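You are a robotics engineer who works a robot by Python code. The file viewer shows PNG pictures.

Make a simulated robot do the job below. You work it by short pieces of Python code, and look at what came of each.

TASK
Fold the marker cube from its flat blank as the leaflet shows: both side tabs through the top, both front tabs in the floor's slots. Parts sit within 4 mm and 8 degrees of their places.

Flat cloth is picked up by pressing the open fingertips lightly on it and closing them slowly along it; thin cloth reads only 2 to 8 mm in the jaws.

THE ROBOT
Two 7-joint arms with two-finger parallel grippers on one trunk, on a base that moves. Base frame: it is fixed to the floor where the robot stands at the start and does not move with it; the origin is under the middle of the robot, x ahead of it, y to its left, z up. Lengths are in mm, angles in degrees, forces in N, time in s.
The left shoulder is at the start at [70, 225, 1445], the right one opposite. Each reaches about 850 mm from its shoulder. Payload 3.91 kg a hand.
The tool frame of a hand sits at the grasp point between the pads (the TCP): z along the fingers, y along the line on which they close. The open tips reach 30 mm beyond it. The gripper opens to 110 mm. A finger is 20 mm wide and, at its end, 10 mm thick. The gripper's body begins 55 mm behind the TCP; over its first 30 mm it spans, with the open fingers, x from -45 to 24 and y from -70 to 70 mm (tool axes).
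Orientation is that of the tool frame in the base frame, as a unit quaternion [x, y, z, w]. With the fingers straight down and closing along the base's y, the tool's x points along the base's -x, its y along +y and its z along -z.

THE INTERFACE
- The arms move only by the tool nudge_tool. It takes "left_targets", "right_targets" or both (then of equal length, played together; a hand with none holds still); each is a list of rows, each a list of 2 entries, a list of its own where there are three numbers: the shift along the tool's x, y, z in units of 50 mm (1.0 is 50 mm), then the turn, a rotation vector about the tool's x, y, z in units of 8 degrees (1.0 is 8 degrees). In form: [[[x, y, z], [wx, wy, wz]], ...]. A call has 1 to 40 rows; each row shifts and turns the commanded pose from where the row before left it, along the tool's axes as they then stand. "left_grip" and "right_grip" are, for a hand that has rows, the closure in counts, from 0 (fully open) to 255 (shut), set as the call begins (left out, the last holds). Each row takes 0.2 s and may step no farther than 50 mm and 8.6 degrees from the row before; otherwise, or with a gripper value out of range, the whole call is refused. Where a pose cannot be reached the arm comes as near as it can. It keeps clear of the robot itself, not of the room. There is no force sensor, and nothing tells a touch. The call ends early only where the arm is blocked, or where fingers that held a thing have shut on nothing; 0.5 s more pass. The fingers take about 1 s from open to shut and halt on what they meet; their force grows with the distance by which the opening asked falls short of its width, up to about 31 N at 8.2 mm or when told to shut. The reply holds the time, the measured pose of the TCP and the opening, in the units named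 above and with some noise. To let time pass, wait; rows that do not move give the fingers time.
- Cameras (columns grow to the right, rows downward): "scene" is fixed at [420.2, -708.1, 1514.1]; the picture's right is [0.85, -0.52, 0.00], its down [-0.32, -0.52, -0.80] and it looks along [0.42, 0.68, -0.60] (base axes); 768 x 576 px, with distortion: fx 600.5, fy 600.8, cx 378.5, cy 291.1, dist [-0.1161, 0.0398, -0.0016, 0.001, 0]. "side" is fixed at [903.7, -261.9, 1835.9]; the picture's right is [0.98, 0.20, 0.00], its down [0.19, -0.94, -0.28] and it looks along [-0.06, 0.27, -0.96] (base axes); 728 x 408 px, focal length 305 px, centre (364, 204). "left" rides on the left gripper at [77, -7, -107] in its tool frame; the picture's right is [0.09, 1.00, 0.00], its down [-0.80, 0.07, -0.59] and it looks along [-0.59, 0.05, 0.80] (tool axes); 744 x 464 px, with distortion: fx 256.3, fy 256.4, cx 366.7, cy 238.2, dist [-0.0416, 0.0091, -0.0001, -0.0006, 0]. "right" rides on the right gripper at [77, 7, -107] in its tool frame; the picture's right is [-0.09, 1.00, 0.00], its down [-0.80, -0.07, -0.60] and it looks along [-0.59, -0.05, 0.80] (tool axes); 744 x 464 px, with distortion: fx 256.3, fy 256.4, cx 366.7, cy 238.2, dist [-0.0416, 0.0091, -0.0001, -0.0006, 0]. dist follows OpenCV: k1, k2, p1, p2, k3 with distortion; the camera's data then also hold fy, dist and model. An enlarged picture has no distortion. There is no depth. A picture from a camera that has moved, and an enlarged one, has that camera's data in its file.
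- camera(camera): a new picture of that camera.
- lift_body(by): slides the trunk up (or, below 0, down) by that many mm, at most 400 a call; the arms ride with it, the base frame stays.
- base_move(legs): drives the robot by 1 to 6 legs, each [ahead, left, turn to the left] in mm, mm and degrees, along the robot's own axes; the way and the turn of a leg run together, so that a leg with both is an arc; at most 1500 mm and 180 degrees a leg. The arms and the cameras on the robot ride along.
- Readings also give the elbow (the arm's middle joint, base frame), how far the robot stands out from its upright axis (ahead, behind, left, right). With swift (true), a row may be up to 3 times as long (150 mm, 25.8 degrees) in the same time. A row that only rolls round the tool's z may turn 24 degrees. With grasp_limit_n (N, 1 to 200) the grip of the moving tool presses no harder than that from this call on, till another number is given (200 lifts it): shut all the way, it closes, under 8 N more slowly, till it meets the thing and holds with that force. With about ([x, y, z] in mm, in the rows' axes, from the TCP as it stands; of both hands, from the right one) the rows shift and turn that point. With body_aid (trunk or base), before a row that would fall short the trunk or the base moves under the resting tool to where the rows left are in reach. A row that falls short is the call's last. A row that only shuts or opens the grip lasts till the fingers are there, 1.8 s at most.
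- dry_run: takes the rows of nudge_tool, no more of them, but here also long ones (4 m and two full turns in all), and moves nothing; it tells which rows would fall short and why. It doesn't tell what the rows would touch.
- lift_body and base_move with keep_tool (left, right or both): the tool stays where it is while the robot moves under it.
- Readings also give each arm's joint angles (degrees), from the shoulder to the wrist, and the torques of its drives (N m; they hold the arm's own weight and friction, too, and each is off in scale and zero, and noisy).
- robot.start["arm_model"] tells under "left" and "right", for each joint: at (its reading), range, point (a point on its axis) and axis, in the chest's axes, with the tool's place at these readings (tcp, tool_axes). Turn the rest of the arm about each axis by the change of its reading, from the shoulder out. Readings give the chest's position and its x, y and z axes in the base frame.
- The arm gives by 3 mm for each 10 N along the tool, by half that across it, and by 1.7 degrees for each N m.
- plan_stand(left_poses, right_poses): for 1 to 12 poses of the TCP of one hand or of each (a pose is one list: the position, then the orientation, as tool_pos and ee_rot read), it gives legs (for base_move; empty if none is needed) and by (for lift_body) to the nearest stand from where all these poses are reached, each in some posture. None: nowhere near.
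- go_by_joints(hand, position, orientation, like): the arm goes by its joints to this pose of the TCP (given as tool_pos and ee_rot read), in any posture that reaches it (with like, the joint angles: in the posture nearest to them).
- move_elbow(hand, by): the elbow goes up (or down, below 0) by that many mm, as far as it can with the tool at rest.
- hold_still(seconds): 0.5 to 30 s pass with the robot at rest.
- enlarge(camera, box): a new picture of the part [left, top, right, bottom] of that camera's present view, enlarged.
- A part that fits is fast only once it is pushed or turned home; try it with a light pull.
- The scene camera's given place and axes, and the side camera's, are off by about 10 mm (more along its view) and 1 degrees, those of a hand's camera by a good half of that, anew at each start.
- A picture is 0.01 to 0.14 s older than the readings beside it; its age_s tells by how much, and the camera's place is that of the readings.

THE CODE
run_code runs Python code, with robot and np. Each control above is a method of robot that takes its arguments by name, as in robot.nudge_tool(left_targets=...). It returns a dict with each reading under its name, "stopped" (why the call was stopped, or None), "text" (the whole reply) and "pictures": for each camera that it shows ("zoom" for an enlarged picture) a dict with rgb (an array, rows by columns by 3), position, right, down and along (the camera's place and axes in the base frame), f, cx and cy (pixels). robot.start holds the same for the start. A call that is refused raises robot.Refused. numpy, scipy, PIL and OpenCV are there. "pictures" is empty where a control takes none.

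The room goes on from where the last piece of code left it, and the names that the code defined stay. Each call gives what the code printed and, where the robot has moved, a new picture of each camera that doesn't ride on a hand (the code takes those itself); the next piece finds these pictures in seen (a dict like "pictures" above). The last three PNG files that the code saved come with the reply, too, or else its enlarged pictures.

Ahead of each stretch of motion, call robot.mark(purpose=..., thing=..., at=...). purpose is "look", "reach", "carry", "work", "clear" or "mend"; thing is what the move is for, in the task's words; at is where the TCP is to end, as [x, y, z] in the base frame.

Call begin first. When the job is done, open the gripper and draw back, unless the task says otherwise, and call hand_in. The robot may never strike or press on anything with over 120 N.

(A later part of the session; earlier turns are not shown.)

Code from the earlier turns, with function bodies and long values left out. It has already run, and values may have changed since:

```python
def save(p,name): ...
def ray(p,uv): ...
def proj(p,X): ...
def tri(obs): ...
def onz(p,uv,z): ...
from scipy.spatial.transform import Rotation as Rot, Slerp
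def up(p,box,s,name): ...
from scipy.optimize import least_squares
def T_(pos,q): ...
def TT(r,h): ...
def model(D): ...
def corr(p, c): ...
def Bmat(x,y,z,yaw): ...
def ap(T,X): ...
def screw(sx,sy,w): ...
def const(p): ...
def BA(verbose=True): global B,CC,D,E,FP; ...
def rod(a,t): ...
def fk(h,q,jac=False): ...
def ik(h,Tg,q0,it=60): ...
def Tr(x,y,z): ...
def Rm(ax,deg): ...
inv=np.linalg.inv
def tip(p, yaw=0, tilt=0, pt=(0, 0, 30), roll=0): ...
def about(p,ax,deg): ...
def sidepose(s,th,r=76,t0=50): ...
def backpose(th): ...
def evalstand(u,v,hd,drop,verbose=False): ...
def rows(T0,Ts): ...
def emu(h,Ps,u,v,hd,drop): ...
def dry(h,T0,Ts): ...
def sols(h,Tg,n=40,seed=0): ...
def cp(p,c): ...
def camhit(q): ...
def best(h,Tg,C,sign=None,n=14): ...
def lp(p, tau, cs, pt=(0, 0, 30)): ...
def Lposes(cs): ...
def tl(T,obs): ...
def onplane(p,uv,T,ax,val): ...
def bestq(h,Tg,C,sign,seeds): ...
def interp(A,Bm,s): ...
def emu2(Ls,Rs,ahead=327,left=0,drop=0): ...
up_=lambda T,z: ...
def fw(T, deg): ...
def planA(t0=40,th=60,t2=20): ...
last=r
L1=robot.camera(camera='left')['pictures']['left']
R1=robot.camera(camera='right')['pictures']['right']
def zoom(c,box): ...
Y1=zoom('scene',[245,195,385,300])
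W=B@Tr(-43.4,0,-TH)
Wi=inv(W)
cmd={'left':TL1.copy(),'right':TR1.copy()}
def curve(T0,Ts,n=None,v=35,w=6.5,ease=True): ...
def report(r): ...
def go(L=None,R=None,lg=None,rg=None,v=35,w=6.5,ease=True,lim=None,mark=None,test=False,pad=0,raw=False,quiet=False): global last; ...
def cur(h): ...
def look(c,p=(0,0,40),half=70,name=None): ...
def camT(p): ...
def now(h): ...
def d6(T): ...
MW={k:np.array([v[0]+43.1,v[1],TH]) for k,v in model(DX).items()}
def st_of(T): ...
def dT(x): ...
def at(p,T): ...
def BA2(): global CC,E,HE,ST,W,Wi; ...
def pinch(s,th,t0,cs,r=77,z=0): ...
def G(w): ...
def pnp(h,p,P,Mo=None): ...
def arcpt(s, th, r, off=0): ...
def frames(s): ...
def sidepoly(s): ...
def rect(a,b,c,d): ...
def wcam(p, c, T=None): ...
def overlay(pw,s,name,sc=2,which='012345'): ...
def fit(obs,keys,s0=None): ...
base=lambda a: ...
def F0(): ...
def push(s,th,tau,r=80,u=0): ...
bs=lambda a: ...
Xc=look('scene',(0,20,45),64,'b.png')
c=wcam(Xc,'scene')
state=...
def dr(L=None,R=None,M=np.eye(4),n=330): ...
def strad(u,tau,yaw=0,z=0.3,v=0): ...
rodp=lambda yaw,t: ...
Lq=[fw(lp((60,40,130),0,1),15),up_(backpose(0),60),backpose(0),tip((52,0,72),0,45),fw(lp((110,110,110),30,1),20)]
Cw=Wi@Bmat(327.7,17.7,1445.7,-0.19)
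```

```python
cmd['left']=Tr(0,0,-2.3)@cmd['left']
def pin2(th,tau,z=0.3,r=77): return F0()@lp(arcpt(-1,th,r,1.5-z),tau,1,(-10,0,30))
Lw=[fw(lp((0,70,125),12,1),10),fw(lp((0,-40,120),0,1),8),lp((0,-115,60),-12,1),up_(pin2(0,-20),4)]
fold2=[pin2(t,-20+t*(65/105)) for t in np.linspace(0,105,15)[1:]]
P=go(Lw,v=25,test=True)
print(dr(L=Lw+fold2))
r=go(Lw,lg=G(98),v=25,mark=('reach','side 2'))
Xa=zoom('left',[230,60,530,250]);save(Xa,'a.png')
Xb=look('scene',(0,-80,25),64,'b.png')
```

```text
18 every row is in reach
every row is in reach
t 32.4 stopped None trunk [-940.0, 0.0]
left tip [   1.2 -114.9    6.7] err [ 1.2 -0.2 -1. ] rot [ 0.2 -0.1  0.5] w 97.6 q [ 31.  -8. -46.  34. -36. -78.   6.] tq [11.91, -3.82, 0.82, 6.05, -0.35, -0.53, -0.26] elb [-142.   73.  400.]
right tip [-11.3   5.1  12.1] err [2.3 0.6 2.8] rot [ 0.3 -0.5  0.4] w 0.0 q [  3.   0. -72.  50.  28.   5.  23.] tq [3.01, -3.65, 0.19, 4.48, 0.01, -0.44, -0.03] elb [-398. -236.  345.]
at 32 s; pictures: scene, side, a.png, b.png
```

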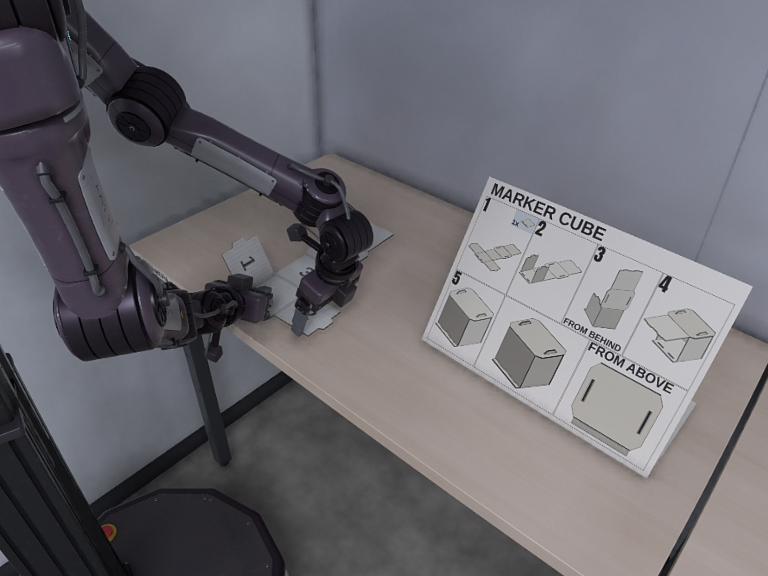

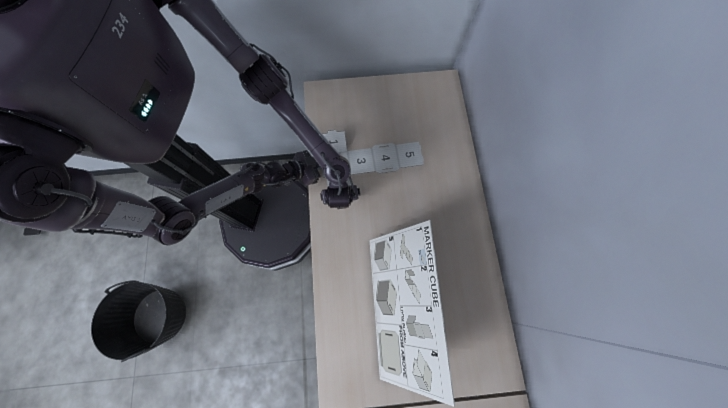

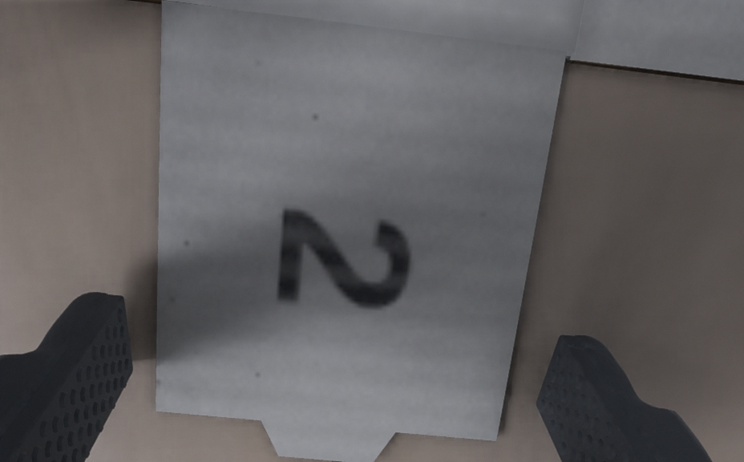

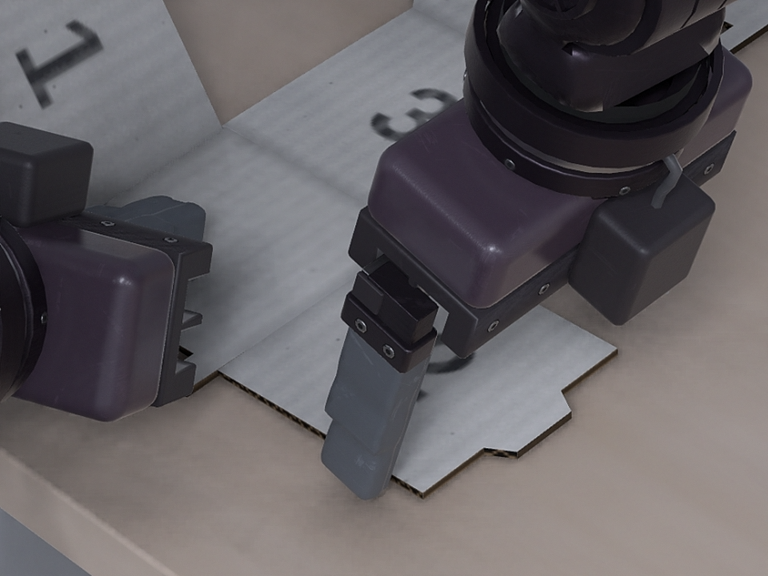

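```python
b=wcam(Xb,'scene')
state=fit([(b,'2',MW['2br'],(618,349)),(b,'2',MW['2fr'],(421,492.5)),(b,'2',MW['2tc'],(571,412)),(b,'2',MW['2tb'],(517,451)),(b,'0',MW['2f'],(218,370))]+bs(c),['x','y','yaw'])
def locate(h,hobs=(),fobs=(),s=None):
    # hobs: (picture, panel, point, uv) in the hand's camera; fobs: (fixed cam in W, tool point, uv)
    F=frames(s or state);T0=cur(h);Ms=[Wi@TT(last,h),Wi@now(h)]
    def f(x):
        T=T0@dT(x);res=[]
        for p,k,X,uv in hobs: res+=list(proj(at(p,T@HE[h]),ap(F[k],X))[0]-uv)
        for pw,X,uv in fobs: res+=list(proj(pw,ap(T,X))[0]-uv)
        for M in Ms:
            d=inv(M)@T;res+=list(d[:3,3]/.9)+list(np.degrees(Rot.from_matrix(d[:3,:3]).as_rotvec())/.12)
        return res
    r=least_squares(f,np.zeros(6));T=T0@dT(r.x)
    print('locate rms',np.sqrt(np.mean(r.fun**2)).round(2),'tip err',ap(T,(0,0,30))-ap(T0,(0,0,30)),'rot',T0[:3,:3]@r.x[3:]);return T
w_=last['left_width']
T=locate('left',[(Xa,'2',MW[k],uv) for k,uv in{'2fr':(156,411),'2ta':(261,420),'2tb':(278,457),'2td':(396,433),'2br':(497,441),'2f':(162,2)}.items()],[(b,screw(1,-1,w_)(E),(361,326)),(b,screw(-1,-1,w_)(E),(389,351))])
print(ap(T,[(-10,-49,30),(-10,49,30)]))
```

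```text
{'x': -0.17, 'y': -1.76, 'yaw': -0.07} rms 0.89
locate rms 1.18 tip err [ 0.99 -0.69 -0.04] rot [ 0.33 -0.02  0.53]
[[ -47.84 -125.21    4.19]
 [  50.15 -124.22    4.22]]
at 32 s; pictures: none, as the robot has not moved
```

```python
cmd['left']=W@T
r=go([pin2(0,-20,z=0.2)],v=3,mark=('reach','side 2'),quiet=True)
r=go([cur('left')],lg=255,lim=18,raw=True)
assert 82<r['left_width']<87
fold2=[pin2(t,-20+min(t,65)*0.75+t*(16/105),z=0.5) for t in np.linspace(0,105,15)[1:]]
r=go(fold2,v=7,w=4,mark=('work','side 2'))
Xb=look('scene',(0,-10,45),64,'b.png')
Xa=zoom('left',[230,100,530,290]);save(Xa,'a.png')
```

```text
t 34.3 stopped None trunk [-940.0, 0.0]
left tip [   0.2 -114.9    4.4] err [ 0.6 -0.5  0.8] rot [-0.  -0.1 -0.4] w 85.1 q [ 31.  -8. -47.  34. -36. -77.   6.] tq [10.9, -2.93, 0.65, 4.6, -0.43, -0.56, -0.31] elb [-142.   73.  400.]
right tip [-11.1   5.   12.1] err [2.5 0.6 2.8] rot [ 0.3 -0.5  0.4] w 0.0 q [  3.  -0. -72.  50.  28.   5.  23.] tq [2.86, -3.55, 0.23, 4.41, 0.04, -0.41, -0.04] elb [-394. -234.  345.]
t 40.7 stopped None trunk [-940.0, 0.0]
left tip [  1.  -18.7  68.9] err [ 1.2  2.  -0.2] rot [-0.4 -0.  -0.2] w 84.7 q [ -6.  29. -14.  82. -56. -12.  -3.] tq [6.49, 7.4, 4.04, 5.63, 0.03, 0.23, -0.26] elb [-238.  313.  380.]
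right tip [-11.4   5.3  12.2] err [2.1 0.9 2.8] rot [ 0.2 -0.5  0.4] w 0.0 q [  3.  -0. -72.  50.  28.   5.  23.] tq [3.13, -4.11, 0.25, 3.87, -0.01, -0.32, -0.03] elb [-397. -237.  344.]
at 41 s; pictures: scene, side, b.png, a.png
```

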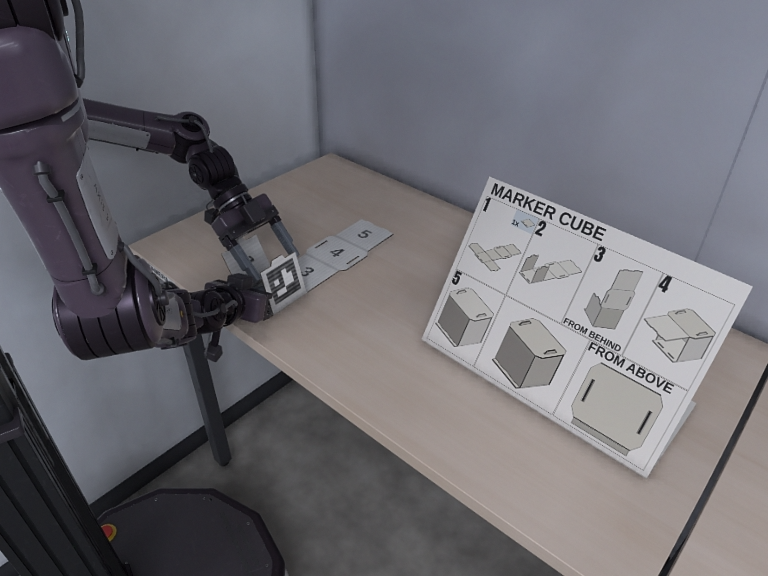

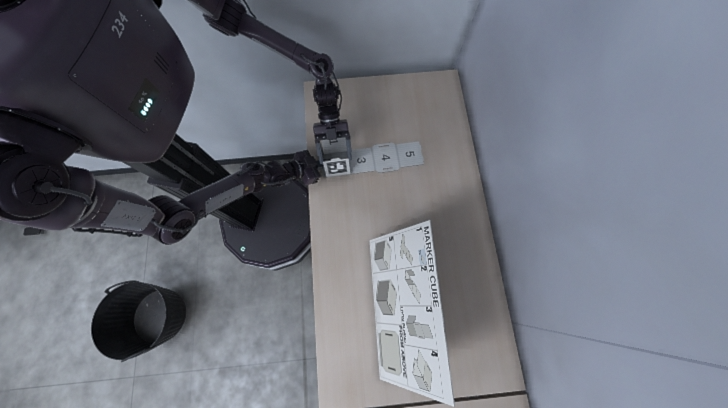

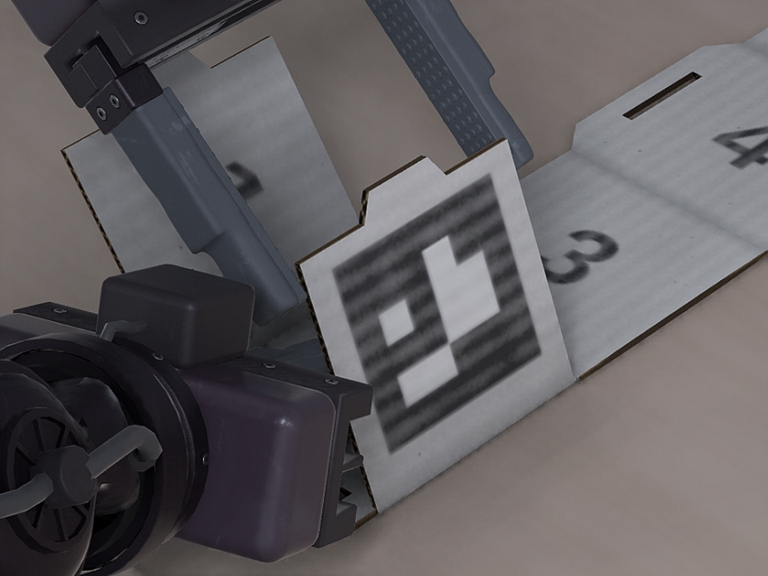

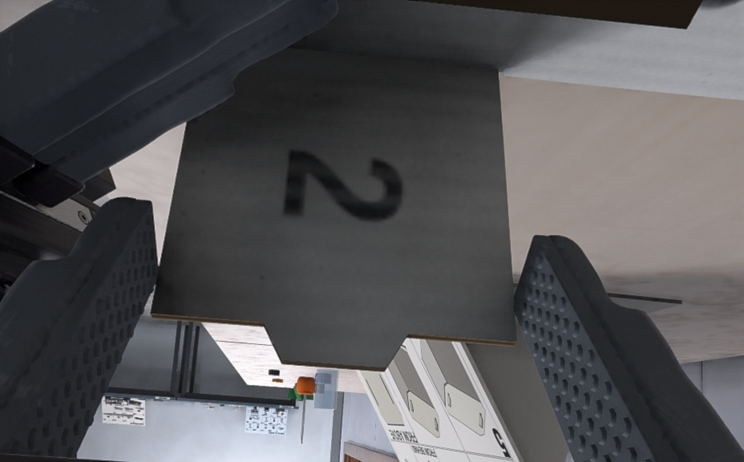

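```python
def pin3(th,tau,z=0.3,r=82,F=None): # outer fingertip corner on panel 3 at radius r
    return (F0() if F is None else F)@tip(ap(about((45,0,1.5),'y',-th),(45+r,0,z)),0,tau,(-10,0,30))
Lw=[lp((0,0,100),40,1),fw(lp((30,10,128),25,1),10),tip((95,0,115),-35,15),up_(pin3(0,3),55),up_(pin3(0,0),4)]
P=go(Lw,v=25,test=True)
for a in P['left']: print(ap(Wi@a,[(0,-60,30),(0,60,30),(77,-7,-107)]).round(0).ravel())
Fb=Bmat(-12,-35,0,26)
Rq=[Fb@tip((-50,0,5),12,77,(10,0,30)),Fb@tip((-10,8,0),0,78,(10,0,30))]
print(dr(L=Lw+[pin3(0,0,F=Fb)]*3+[pin3(30,15,F=Fb),pin3(70,20,F=Fb)],R=[cur('right')]*5+[Rq[0]]*2+[Rq[1]]))
```

```text
28 every row is in reach
[-61. -14.  79.  59. -14.  78.  -8. 136. 125.]
[-61.  -7.  90.  59.  -7.  89.  -8. 142. 139.]
[-60.  -1.  99.  60.  -1.  99.  -7. 147. 154.]
[-56.   4. 107.  63.   4. 109.  -5. 149. 170.]
[-49.   7. 112.  71.   8. 122.  -2. 147. 189.]
[-39.   9. 116.  80.  10. 133.   2. 142. 207.]
[-30.  10. 118.  89.  10. 138.   7. 138. 217.]
[-23.   9. 118.  96.  11. 138.  12. 135. 220.]
[-15.   5. 118. 103.  13. 137.  14. 131. 222.]
[ -8.  -0. 119. 110.  16. 135.  13. 126. 224.]
[  0.  -7. 119. 116.  21. 133.  11. 119. 225.]
[ 10. -16. 119. 121.  27. 130.   8. 111. 226.]
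[ 20. -24. 119. 125.  32. 127.   4. 102. 226.]
[ 30. -32. 119. 128.  38. 124.   2.  91. 227.]
[ 41. -39. 118. 129.  42. 121.  -0.  79. 227.]
[ 51. -45. 117. 129.  46. 118.  -0.  67. 227.]
[ 61. -49. 115. 129.  49. 115.   1.  57. 227.]
[ 71. -53. 111. 129.  52. 110.   3.  45. 226.]
[ 82. -57. 105. 127.  55. 104.   7.  32. 224.]
[ 93. -59.  97. 124.  57.  95.  12.  19. 219.]
[103. -61.  88. 121.  58.  86.  18.   7. 213.]
[110. -62.  77. 119.  58.  76.  24.  -1. 205.]
[115. -62.  66. 117.  58.  66.  29.  -7. 197.]
[117. -62.  55. 117.  58.  55.  33.  -9. 188.]
[117. -62.  43. 117.  58.  44.  35.  -9. 178.]
[117. -62.  30. 117.  58.  30.  37.  -9. 165.]
[117. -62.  16. 117.  58.  16.  38.  -9. 152.]
[117. -62.   4. 117.  58.   4.  40.  -9. 141.]
every row is in reach
at 41 s; pictures: scene, side
```

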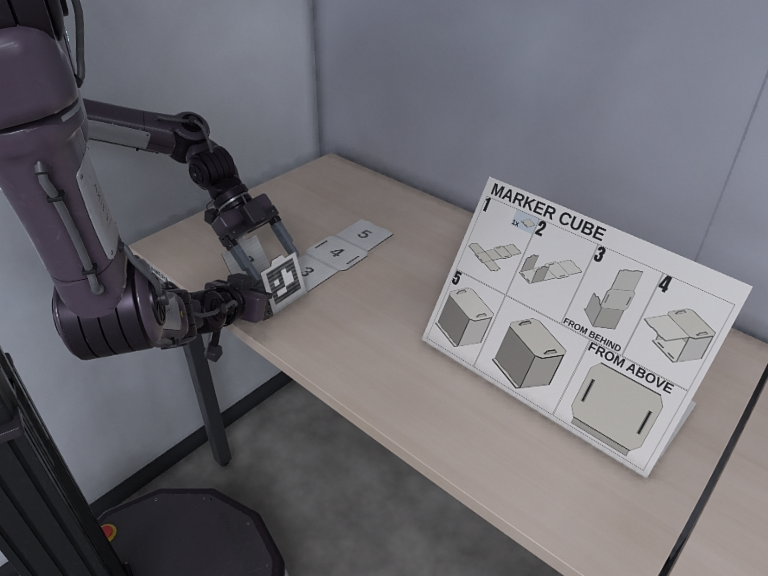

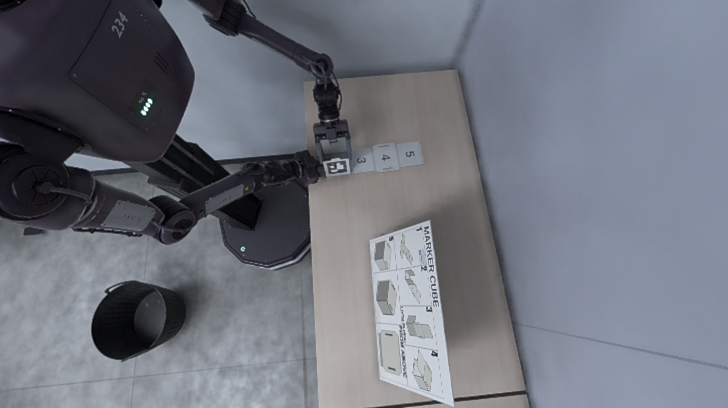

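```python
r=go([cur('left')],lg=G(93),raw=True,mark=('clear','side 2'),quiet=True)
r=go(Lw,lg=G(104),v=28,w=7,mark=('reach','back panel 3'))
Xa=robot.camera(camera='left')['pictures']['left'];save(Xa,'a.png')
Xb=look('scene',(50,-10,30),80,'b.png')
Xc=zoom('right',[130,110,640,290]);save(Xc,'c.png')
```

```text
t 48.2 stopped None trunk [-940.0, 0.0]
left tip [117.9  -0.1   2.9] err [ 1.1  1.9 -1.4] rot [ 0.   0.1 -0.4] w 103.5 q [ 19.   7. -13.  53. -28. -68.  56.] tq [11.26, 1.93, 0.85, 7.02, -0.3, -0.26, -0.29] elb [-156.  174.  365.]
right tip [-11.4   5.1  12.2] err [2.1 0.6 2.9] rot [ 0.3 -0.6  0.2] w 0.0 q [  3.   0. -72.  50.  28.   5.  23.] tq [2.97, -3.5, 0.19, 4.29, -0.06, -0.47, -0.03] elb [-394. -234.  343.]
at 48 s; pictures: scene, side, a.png, b.png, c.png
```

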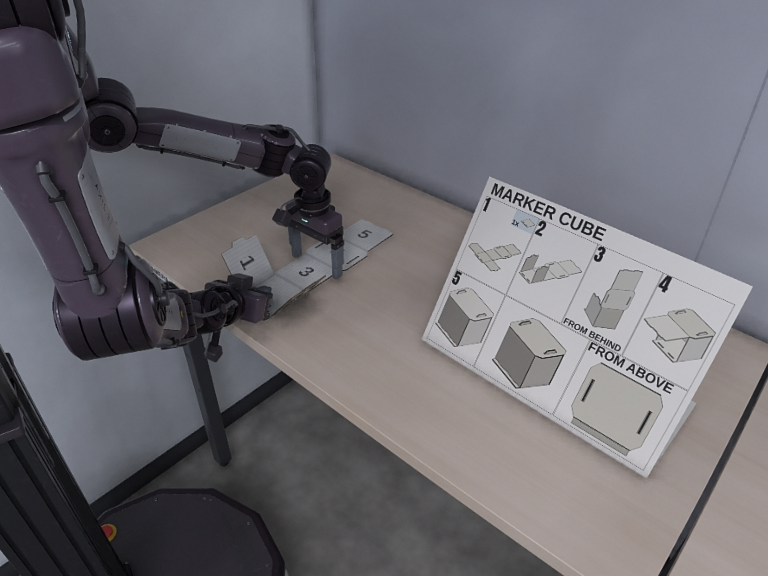

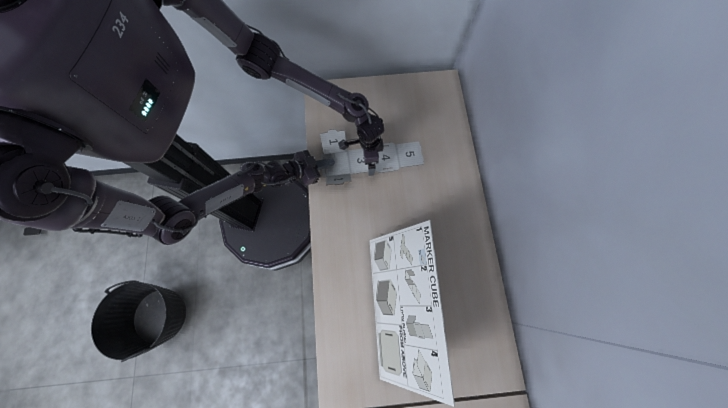

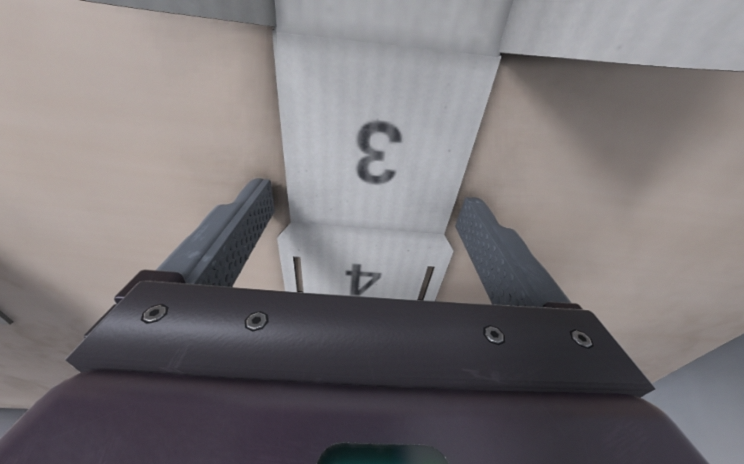

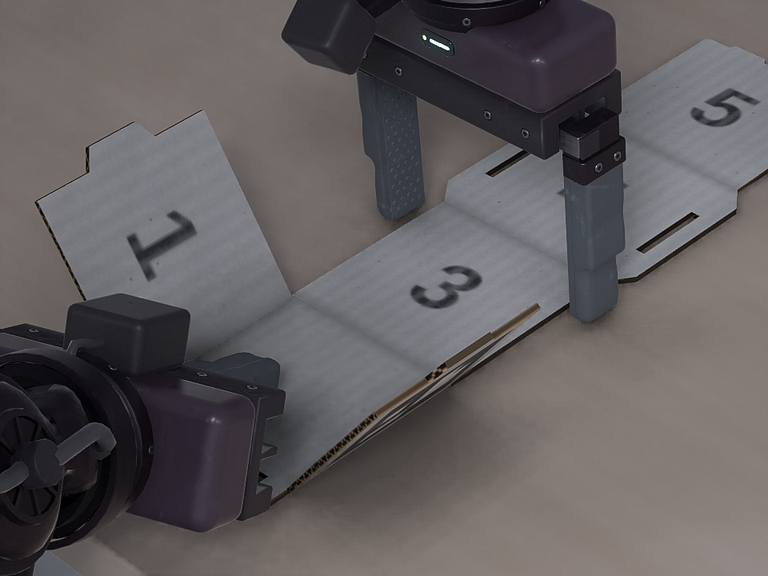

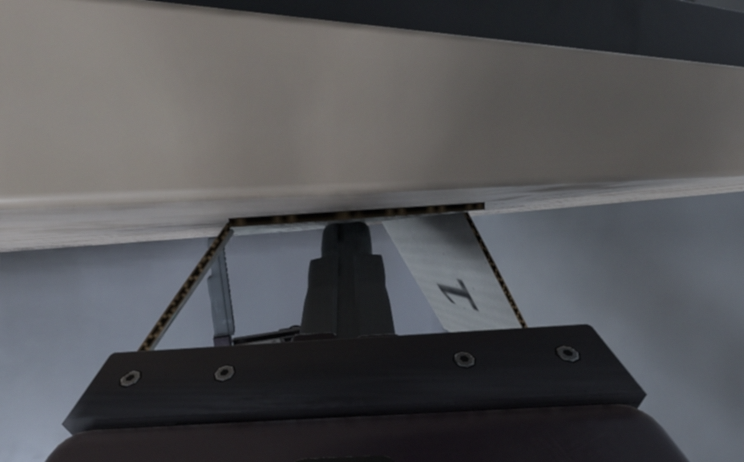

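```python
b=wcam(Xb,'scene')
state=fit([(b,'1',MW['1bl'],(203,110)),(b,'1',MW['1fl'],(37,203)),(b,'1',MW['1tc'],(135,122)),(b,'3',MW['4a'],(444,202)),(b,'4',MW['4b'],(448,181)),(b,'5',MW['5l'],(706,38)),(b,'4',MW['4h'],(737,209)),(b,'4',MW['4g'],(637,278)),(b,'2',MW['2br'],(537,304)),(b,'2',MW['2fr'],(373,413))],['x','y','yaw','a1','a2'],dict(state,a2=50))
w_=last['left_width']
T=locate('left',[(Xa,'4',MW[k],uv) for k,uv in{'4a':(445,235),'4b':(453,250),'4f':(290,223),'4g':(277,237)}.items()],[(b,screw(1,-1,w_)(E),(599,168)),(b,screw(-1,-1,w_)(E),(617.5,156)),(b,(10,w_/2,30),(394,222)),(b,(-10,w_/2,30),(425,202))])
print(ap(T,[(-10,-52,30),(-10,52,30)]))
```

```text
{'x': -0.11, 'y': -0.01, 'yaw': -0.16, 'a1': 60.57, 'a2': 50.15} rms 0.58
locate rms 0.82 tip err [0.74 0.35 0.02] rot [-0.13  0.09 -0.46]
[[127.09 -53.66   4.42]
 [128.05  50.34   4.19]]
at 48 s; pictures: none, as the robot has not moved
```

```python
cmd['left']=W@T
r=go([pin3(0,0,z=0.3)],v=3,mark=('reach','back panel 3'),quiet=True)
r=go([cur('left')],lg=255,lim=20,raw=True)
assert 89<r['left_width']<95
def rfing(u,v,gam,tau=78,z=1.5): # right finger's inner upper tip corner at (u,v), lower corner at height z (blank frame)
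    return tip((u,v,z+20*np.sin(np.radians(tau))),gam,tau,(-10,-55,30))
cmd['right']=W@Tr(2.3,1.2,0)@cur('right')
Fa=F0();Fb=Bmat(-12,-35,0,26)
R1w=[up_(cur('right'),7),Fa@tip((-58,-10,9),18,65,(10,0,30))]
Ls=[pin3(0,0,z=0.8,F=interp(Fa,Fb,s)) for s in(.25,.5,.75,1)]
Rs=[interp(Fa,Fb,s)@interp(inv(Fa)@R1w[-1],rfing(-52,-68,15,z=5),s) for s in(.25,.5,.75,1)]
print(dr(L=[cur('left')]*2+Ls,R=R1w+Rs+[Fb@rfing(-29,-68,15),Fb@rfing(-29,-48.5,15),Fb@rfing(-29,-48.5,0),Fb@rfing(-6,-55,0,z=0)]))
for p in R1w+Rs+[Fb@rfing(-29,-68,15),Fb@rfing(-29,-48.5,0),Fb@rfing(-6,-55,0,z=0)]: print(ap(p,[(77,7,-107),(24,-70,-55),(40,0,-105)]).round(0).ravel())
```

```text
t 50.0 stopped None trunk [-940.0, 0.0]
left tip [117.5  -1.   -0.7] err [ 0.6 -0.6 -1. ] rot [-0.  -0.1  0.2] w 91.8 q [ 18.   7. -14.  53. -28. -67.  56.] tq [10.52, 1.89, 0.75, 5.3, -0.34, -0.43, -0.29] elb [-159.  170.  368.]
right tip [-11.3   5.   12.2] err [2.2 0.6 2.9] rot [ 0.3 -0.6  0.2] w 0.0 q [  3.  -0. -72.  50.  28.   5.  23.] tq [2.89, -3.85, 0.13, 4.02, 0.01, -0.39, -0.01] elb [-394. -234.  343.]
every row is in reach
[-163.  -36.   13.  -72.  -88.   35. -142.  -37.   44.]
[-205.  -50.    6. -116. -102.   32. -187.  -51.   39.]
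[-205.  -81.   -4. -111. -125.   26. -187.  -82.   30.]
[-201. -113.  -13. -105. -147.   21. -185. -112.   21.]
[-194. -143.  -23.  -97. -169.   15. -180. -142.   12.]
[-184. -172.  -32.  -87. -189.    9. -173. -171.    4.]
[-164. -162.  -36.  -66. -179.    5. -152. -161.    0.]
[-181. -102.  -36.  -91. -144.    5. -169. -104.    0.]
[-157.  -98.  -37.  -68. -140.    4. -145. -100.   -1.]
at 50 s; pictures: scene, side
```

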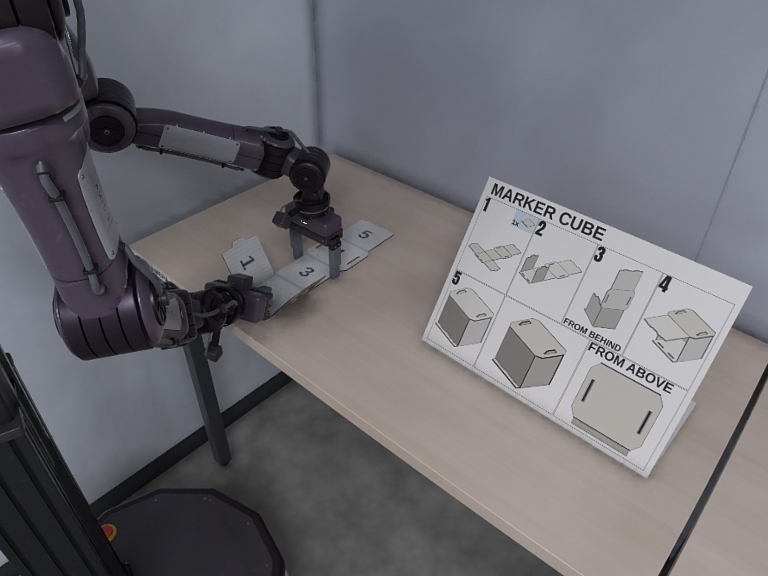

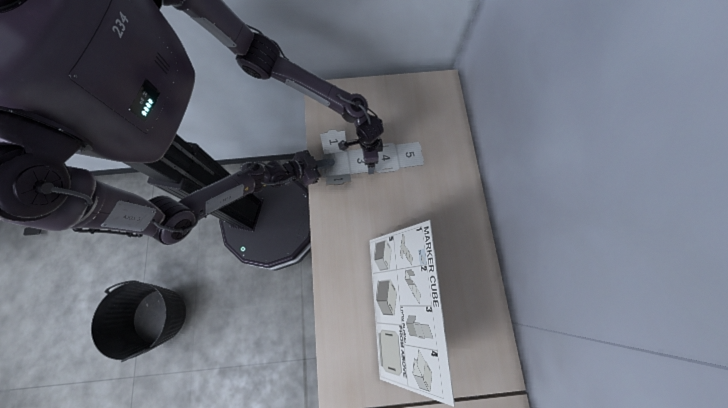

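```python
Ls=[pin3(0,0,z=1.2,F=interp(Fa,Fb,s)) for s in(0.02,.25,.5,.75,1)]
r=go(R=R1w,v=15,mark=('clear','floor of the blank'),quiet=True)
r=go(Ls,Rs,rg=0,v=15,w=3.5,mark=('carry','blank, turned toward the right hand'))
state.update(x=-12,y=-35,yaw=26)
Xb=look('scene',(10,-30,30),80,'b.png')
Xc=zoom('right',[170,110,640,290]);save(Xc,'c.png')
Xd=look('side',(10,-30,30),62,'a.png')
```

```text
t 54.5 stopped None trunk [-940.0, 0.0]
left tip [93.3 16.2  1.2] err [ 0.1 -0.1 -0. ] rot [ 0.1  0.1 -0.1] w 91.8 q [ 10.   4.  -8.  63. -18. -71.  70.] tq [10.63, 1.63, -0.03, 6.97, -0.22, -0.23, -0.27] elb [-202.  175.  355.]
right tip [-67.  -79.5  14.3] err [-0.4 -0.8 -0.5] rot [-0.   0.2  0.4] w 110.1 q [ 10.  17. -80.  48.  20.  39.  30.] tq [6.3, -0.99, 1.89, 4.8, 0.82, 0.83, -0.06] elb [-396. -328.  355.]
at 55 s; pictures: scene, side, b.png, c.png, a.png
```

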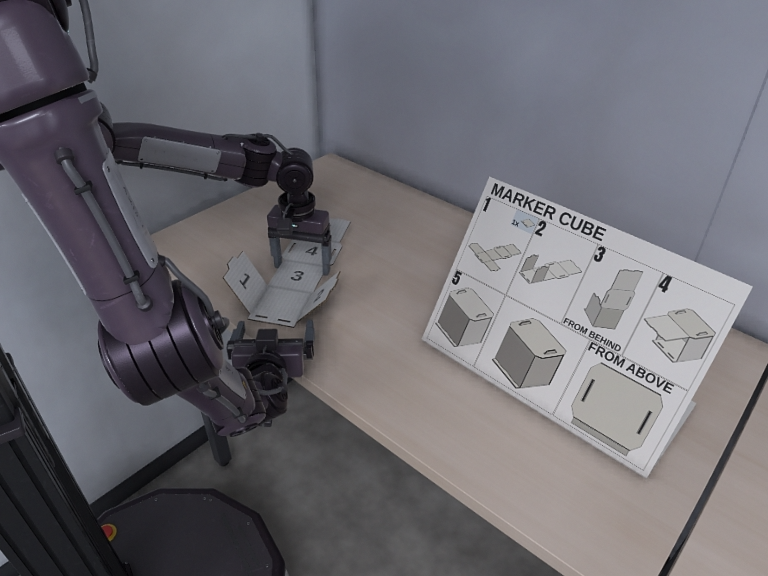

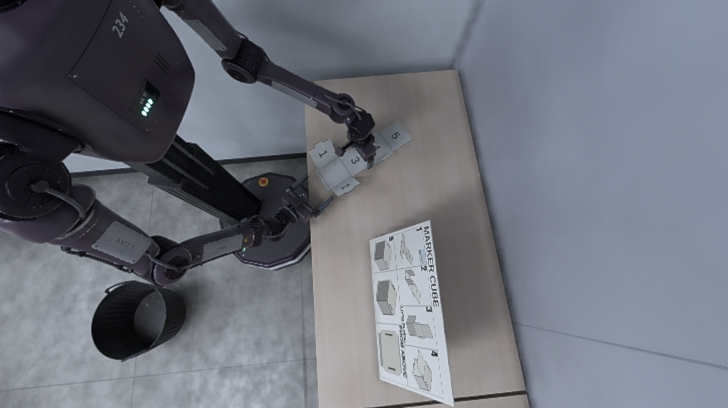

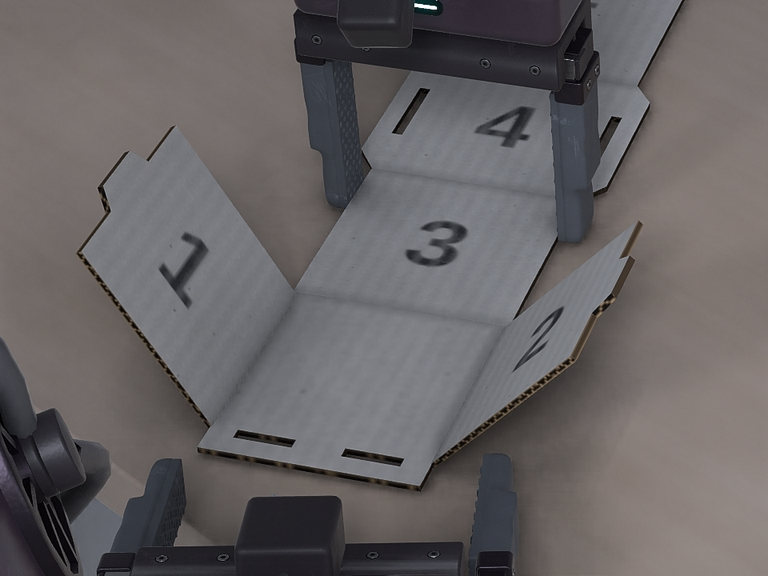

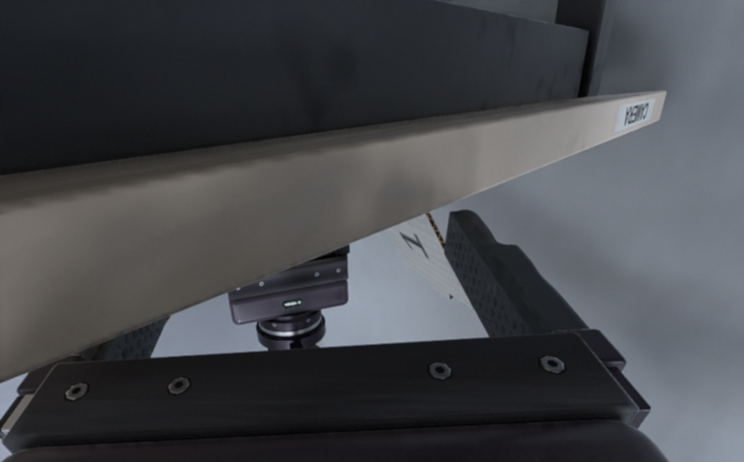

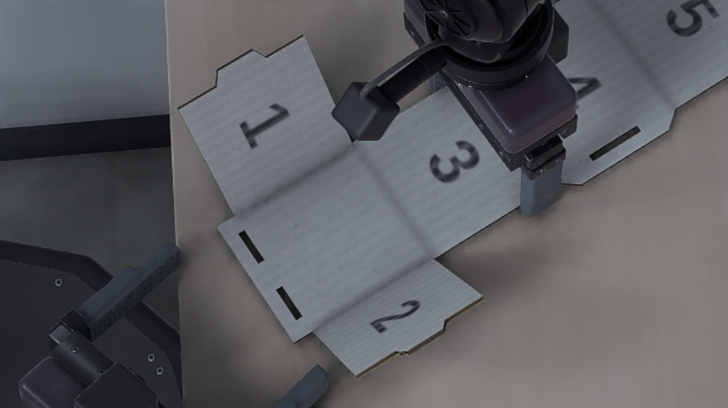

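```python
b=wcam(Xb,'scene');d=wcam(Xd,'side')
state=fit([(b,'1',MW['1bl'],(175,125)),(b,'1',MW['1fl'],(80,252)),(b,'1',MW['1tc'],(129,151)),(b,'0',MW['ffl'],(197,447)),(b,'0',MW['ffr'],(420,485)),(b,'4',MW['4h'],(649,102)),(b,'4',MW['4g'],(606,188)),(b,'2',MW['2br'],(639,221)),(b,'2',MW['2fr'],(571,357)),
(d,'0',MW['ffl'],(218,227)),(d,'0',MW['ffr'],(294,341)),(d,'1',MW['1fl'],(178,109)),(d,'1',MW['1bl'],(303,37)),(d,'2',MW['2br'],(482,295))],['x','y','yaw','a1','a2'])
lc=at(L1,HE['left']);rc=at(R1,HE['right']);y1=at(Y1,inv(ST[('right',1)])@camT(cp(Y1,'scene')))
for a_,b_,c_ in[((153,313),(216,302),(334,196)),((256,320),(282,299),(295,155)),((581,339),(524,285),(206,60))]: print(tri([(lc,a_),(rc,b_),(y1,c_)]))
```

```text
{'x': -11.96, 'y': -33.99, 'yaw': 25.42, 'a1': 60.61, 'a2': 47.34} rms 0.91
(array([ 23.34, -46.15, -63.78]), [np.float64(0.2533363998117053), np.float64(0.3753301679185233), np.float64(0.6233049415807216)])
(array([ 23.31, -25.42, -63.74]), [np.float64(0.37637582799217634), np.float64(0.2895281043686442), np.float64(0.6312193987287165)])
(array([ 12.93,  53.22, -53.38]), [np.float64(4.7573985802269725), np.float64(0.9698693316637602), np.float64(5.1579049936002885)])
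at 55 s; pictures: none, as the robot has not moved
```

```python
SC=lambda y,x=-23.3:(x,y,-63.8)
T=locate('right',[],[(b,SC(46),(162,558)),(b,SC(25.4),(222,557)),(b,SC(-25.4),(373,555)),(b,SC(-46),(433,554)),(d,SC(46),(74,351)),(d,SC(25.4),(86,365))])
print(ap(inv(F0())@T,[(-10,-55,30),(10,-55,30),(-10,55,30),(10,55,30)]))
print(proj(d,ap(T,[(-10,-55,30),(-10,55,30),SC(46),SC(25.4)])),proj(b,ap(T,[(-10,-55,30),(-10,55,30)])))
overlay(b,state,'a.png');overlay(d,state,'b.png')
```

```text
locate rms 3.24 tip err [-3.29 -2.62  0.14] rot [0.02 0.17 0.28]
[[-55.6  -70.3   24.57]
 [-59.65 -71.4    5.02]
 [-85.65  35.52  24.82]
 [-89.7   34.42   5.27]]
[[313.84 363.23]
 [177.69 250.09]
 [ 72.66 349.53]
 [ 98.69 371.82]] [[479.68 453.35]
 [181.14 458.08]]
at 55 s; pictures: a.png, b.png
```

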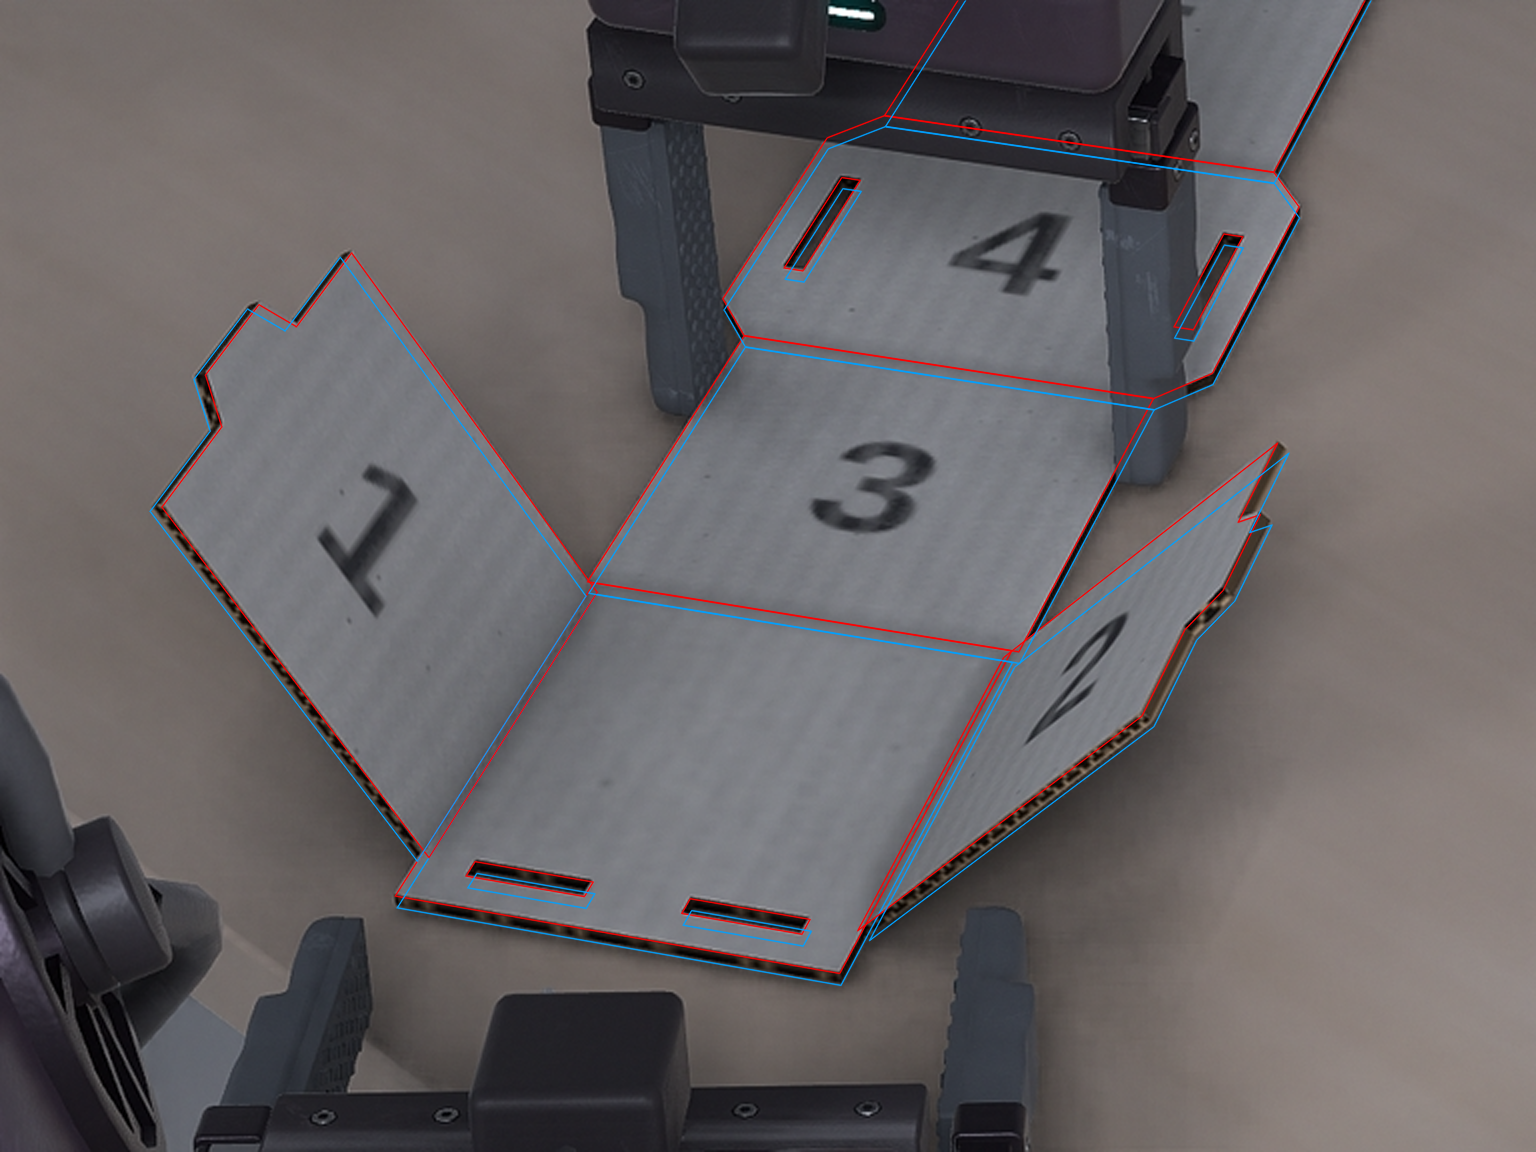

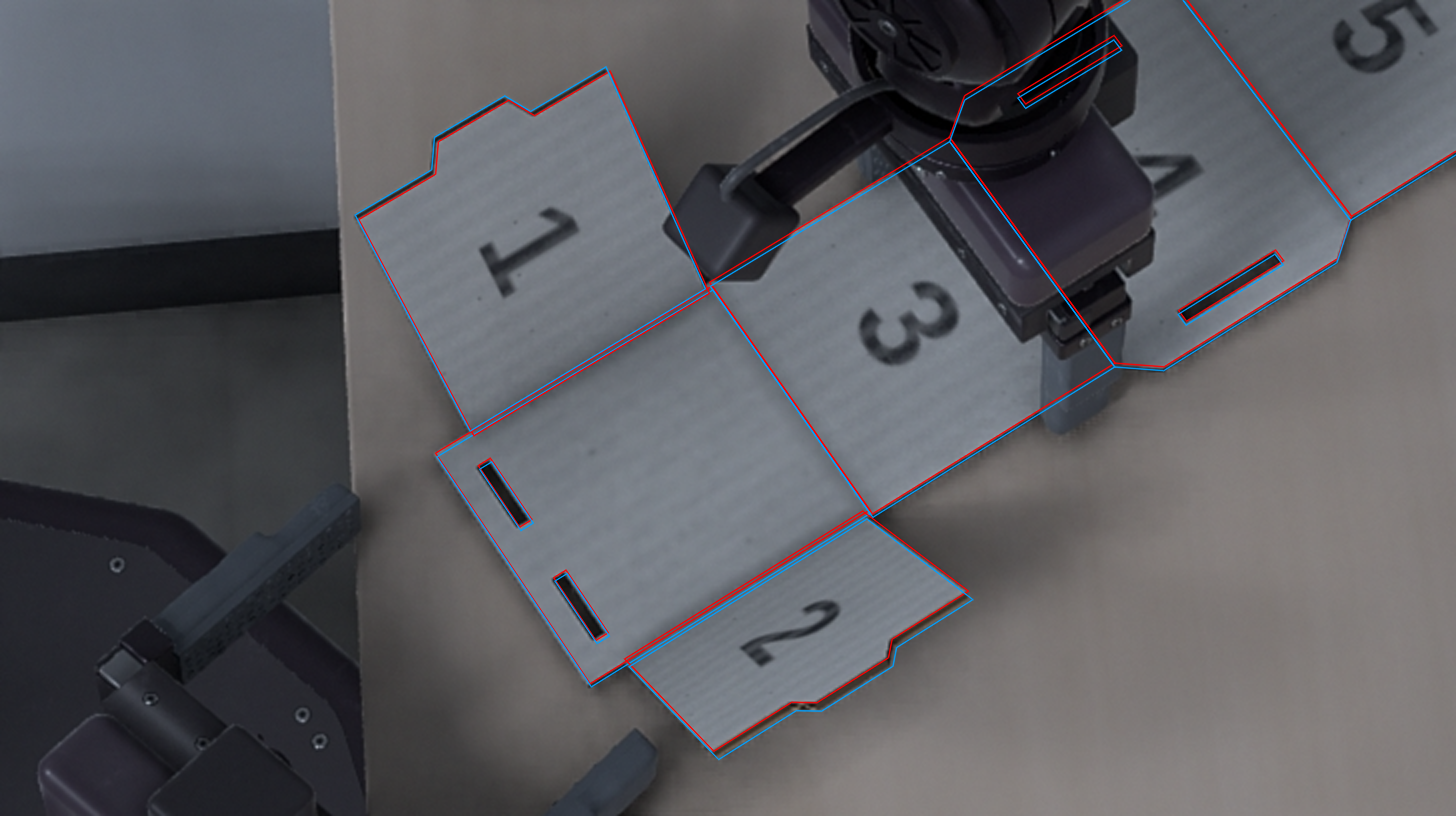

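```python
T=locate('right',[],[(b,SC(46),(161.5,558)),(b,SC(25.4),(222.5,557)),(b,SC(-25.4),(372.5,555)),(b,SC(-46),(433.5,554)),(d,SC(46),(74.8,349.3)),(d,SC(25.4),(101,372))])
print(ap(inv(F0())@T,[(-10,-55,30),(10,-55,30),(-10,55,30),(10,55,30)]))
cmd['right']=W@T
Fb=F0()
Rw=[Fb@rfing(-42,-71,15,z=3),Fb@rfing(-30,-69,15,z=2),Fb@rfing(-28,-58,15,z=2),Fb@rfing(-29,-51,13,z=2),Fb@rfing(-29,-49,9.5,z=2)]
P=go(R=Rw,v=8,w=3,test=True)
for a in P['right']: print(ap(inv(Fb)@Wi@a,[(-10,-55,30),(-10,55,30),(10,55,30)]).round(1).ravel())
r=go(R=Rw,v=8,w=3,mark=('work','side 2'))
Xb=look('scene',(-20,-40,30),64,'b.png')
Xd=look('side',(-20,-40,30),62,'a.png')
```

```text
locate rms 0.69 tip err [-2.02 -1.88 -1.29] rot [0.02 0.16 0.28]
[[-54.14 -70.17  23.16]
 [-58.19 -71.28   3.6 ]
 [-84.19  35.65  23.38]
 [-88.24  34.54   3.83]]
9 every row is in reach
[-50.5 -70.8  23.  -79.8  35.3  23.2 -83.9  34.2   3.6]
[-45.3 -71.1  22.8 -73.9  35.1  22.8 -78.   34.    3.2]
[-38.6 -70.9  22.3 -67.1  35.3  22.3 -71.1  34.3   2.7]
[-31.2 -69.8  21.6 -59.7  36.4  21.6 -63.7  35.3   2. ]
[-28.4 -63.8  21.6 -56.8  42.4  21.6 -60.9  41.4   2. ]
[-28.  -56.2  21.6 -56.2  50.1  21.6 -60.2  49.1   2. ]
[-29.  -51.   21.6 -53.8  56.1  21.6 -57.9  55.2   2. ]
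[-28.7 -49.6  21.6 -50.   58.4  21.6 -54.1  57.6   2. ]
[-29.  -49.   21.6 -47.2  59.5  21.6 -51.3  58.8   2. ]
t 56.7 stopped None trunk [-940.0, 0.0]
left tip [93.3 17.2  1.8] err [0.2 0.9 0.6] rot [ 0.1  0.  -0.4] w 91.8 q [ 10.   4.  -8.  63. -18. -71.  69.] tq [11.25, 0.43, 0.16, 7.39, -0.13, 0.08, -0.03] elb [-202.  175.  355.]
right tip [-49.3 -44.2  11.5] err [ 1.   2.6 -0.3] rot [ 0.2 -0.1 -0.3] w 110.1 q [  6.   9. -75.  43.  24.  36.  28.] tq [4.03, -3.97, 0.14, 5.9, 0.4, 0.78, -0.05] elb [-394. -284.  350.]
at 57 s; pictures: scene, side, b.png, a.png
```

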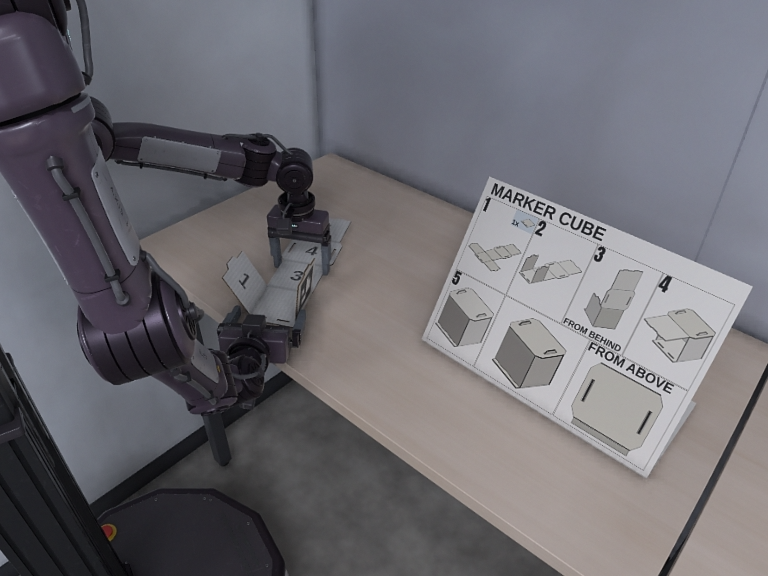

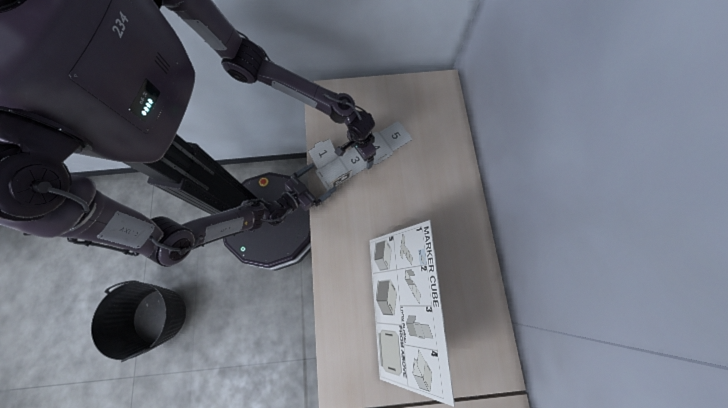

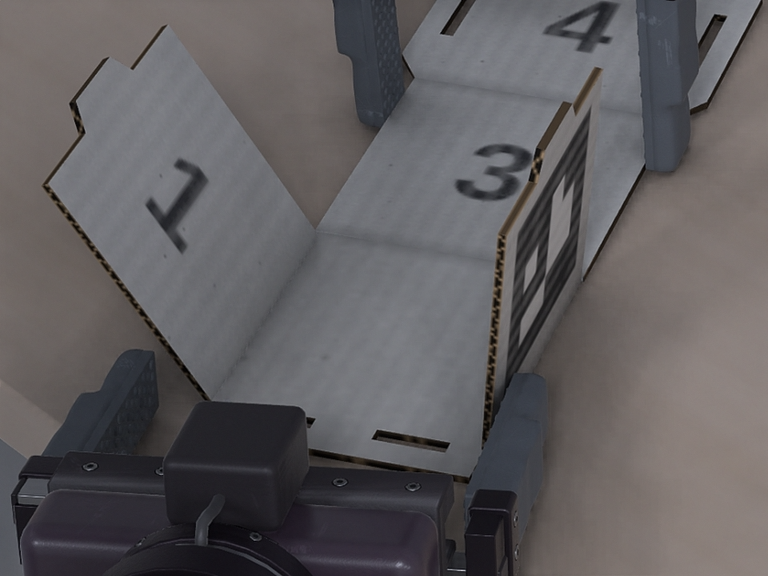

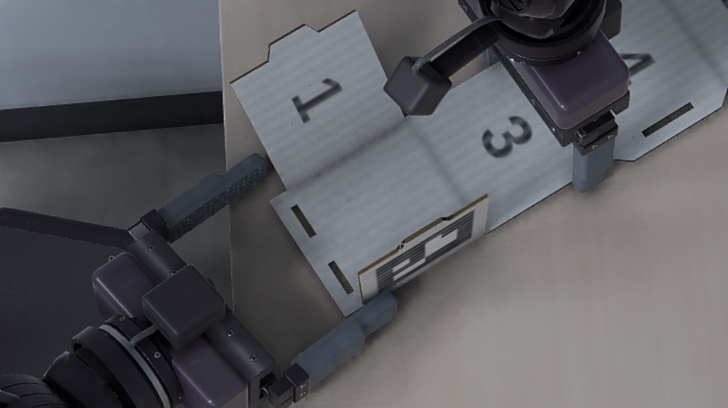

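```python
b=wcam(Xb,'scene');d=wcam(Xd,'side')
state=fit([(b,'1',MW['1bl'],(167,25)),(b,'1',MW['1fl'],(46,185)),(b,'1',MW['1tc'],(108,57)),(b,'0',MW['s2a'],(371,438)),(b,'0',MW['s2c'],(451,442)),(b,'4',MW['4g'],(707,104)),(b,'2',MW['2br'],(595,67)),(b,'2',MW['2fr'],(498,233)),
(d,'0',MW['ffl'],(270,201)),(d,'0',MW['ffr'],(346,316)),(d,'1',MW['1fl'],(230,83)),(d,'1',MW['1bl'],(357,11)),(d,'2',MW['2br'],(487,193)),(d,'2',MW['2fr'],(357,271))],['x','y','yaw','a1','a2'],dict(state,a2=85))
T=locate('right',[],[(b,SC(46),(90,466)),(b,SC(-25.4),(339,482)),(b,SC(-46),(413,486)),(d,SC(46),(150,245)),(d,SC(-25.4),(228,334)),(d,SC(-46),(251,359))])
c4=ap(inv(F0())@T,[(-10,-55,30),(10,-55,30),(-10,55,30),(10,55,30)]);print(c4, 'side1 face',46.7+(c4[2,2]-1.5)/np.tan(np.radians(state['a1'])))
```

```text
{'x': -12.76, 'y': -33.15, 'yaw': 24.93, 'a1': 60.2, 'a2': 81.76} rms 0.64
locate rms 1.12 tip err [0.35 1.43 0.86] rot [ 0.21 -0.15 -0.37]
[[-27.66 -49.29  22.35]
 [-31.69 -49.95   2.77]
 [-46.07  59.16  22.51]
 [-50.09  58.5    2.93]] side1 face 58.7284925090293
at 57 s; pictures: none, as the robot has not moved
```

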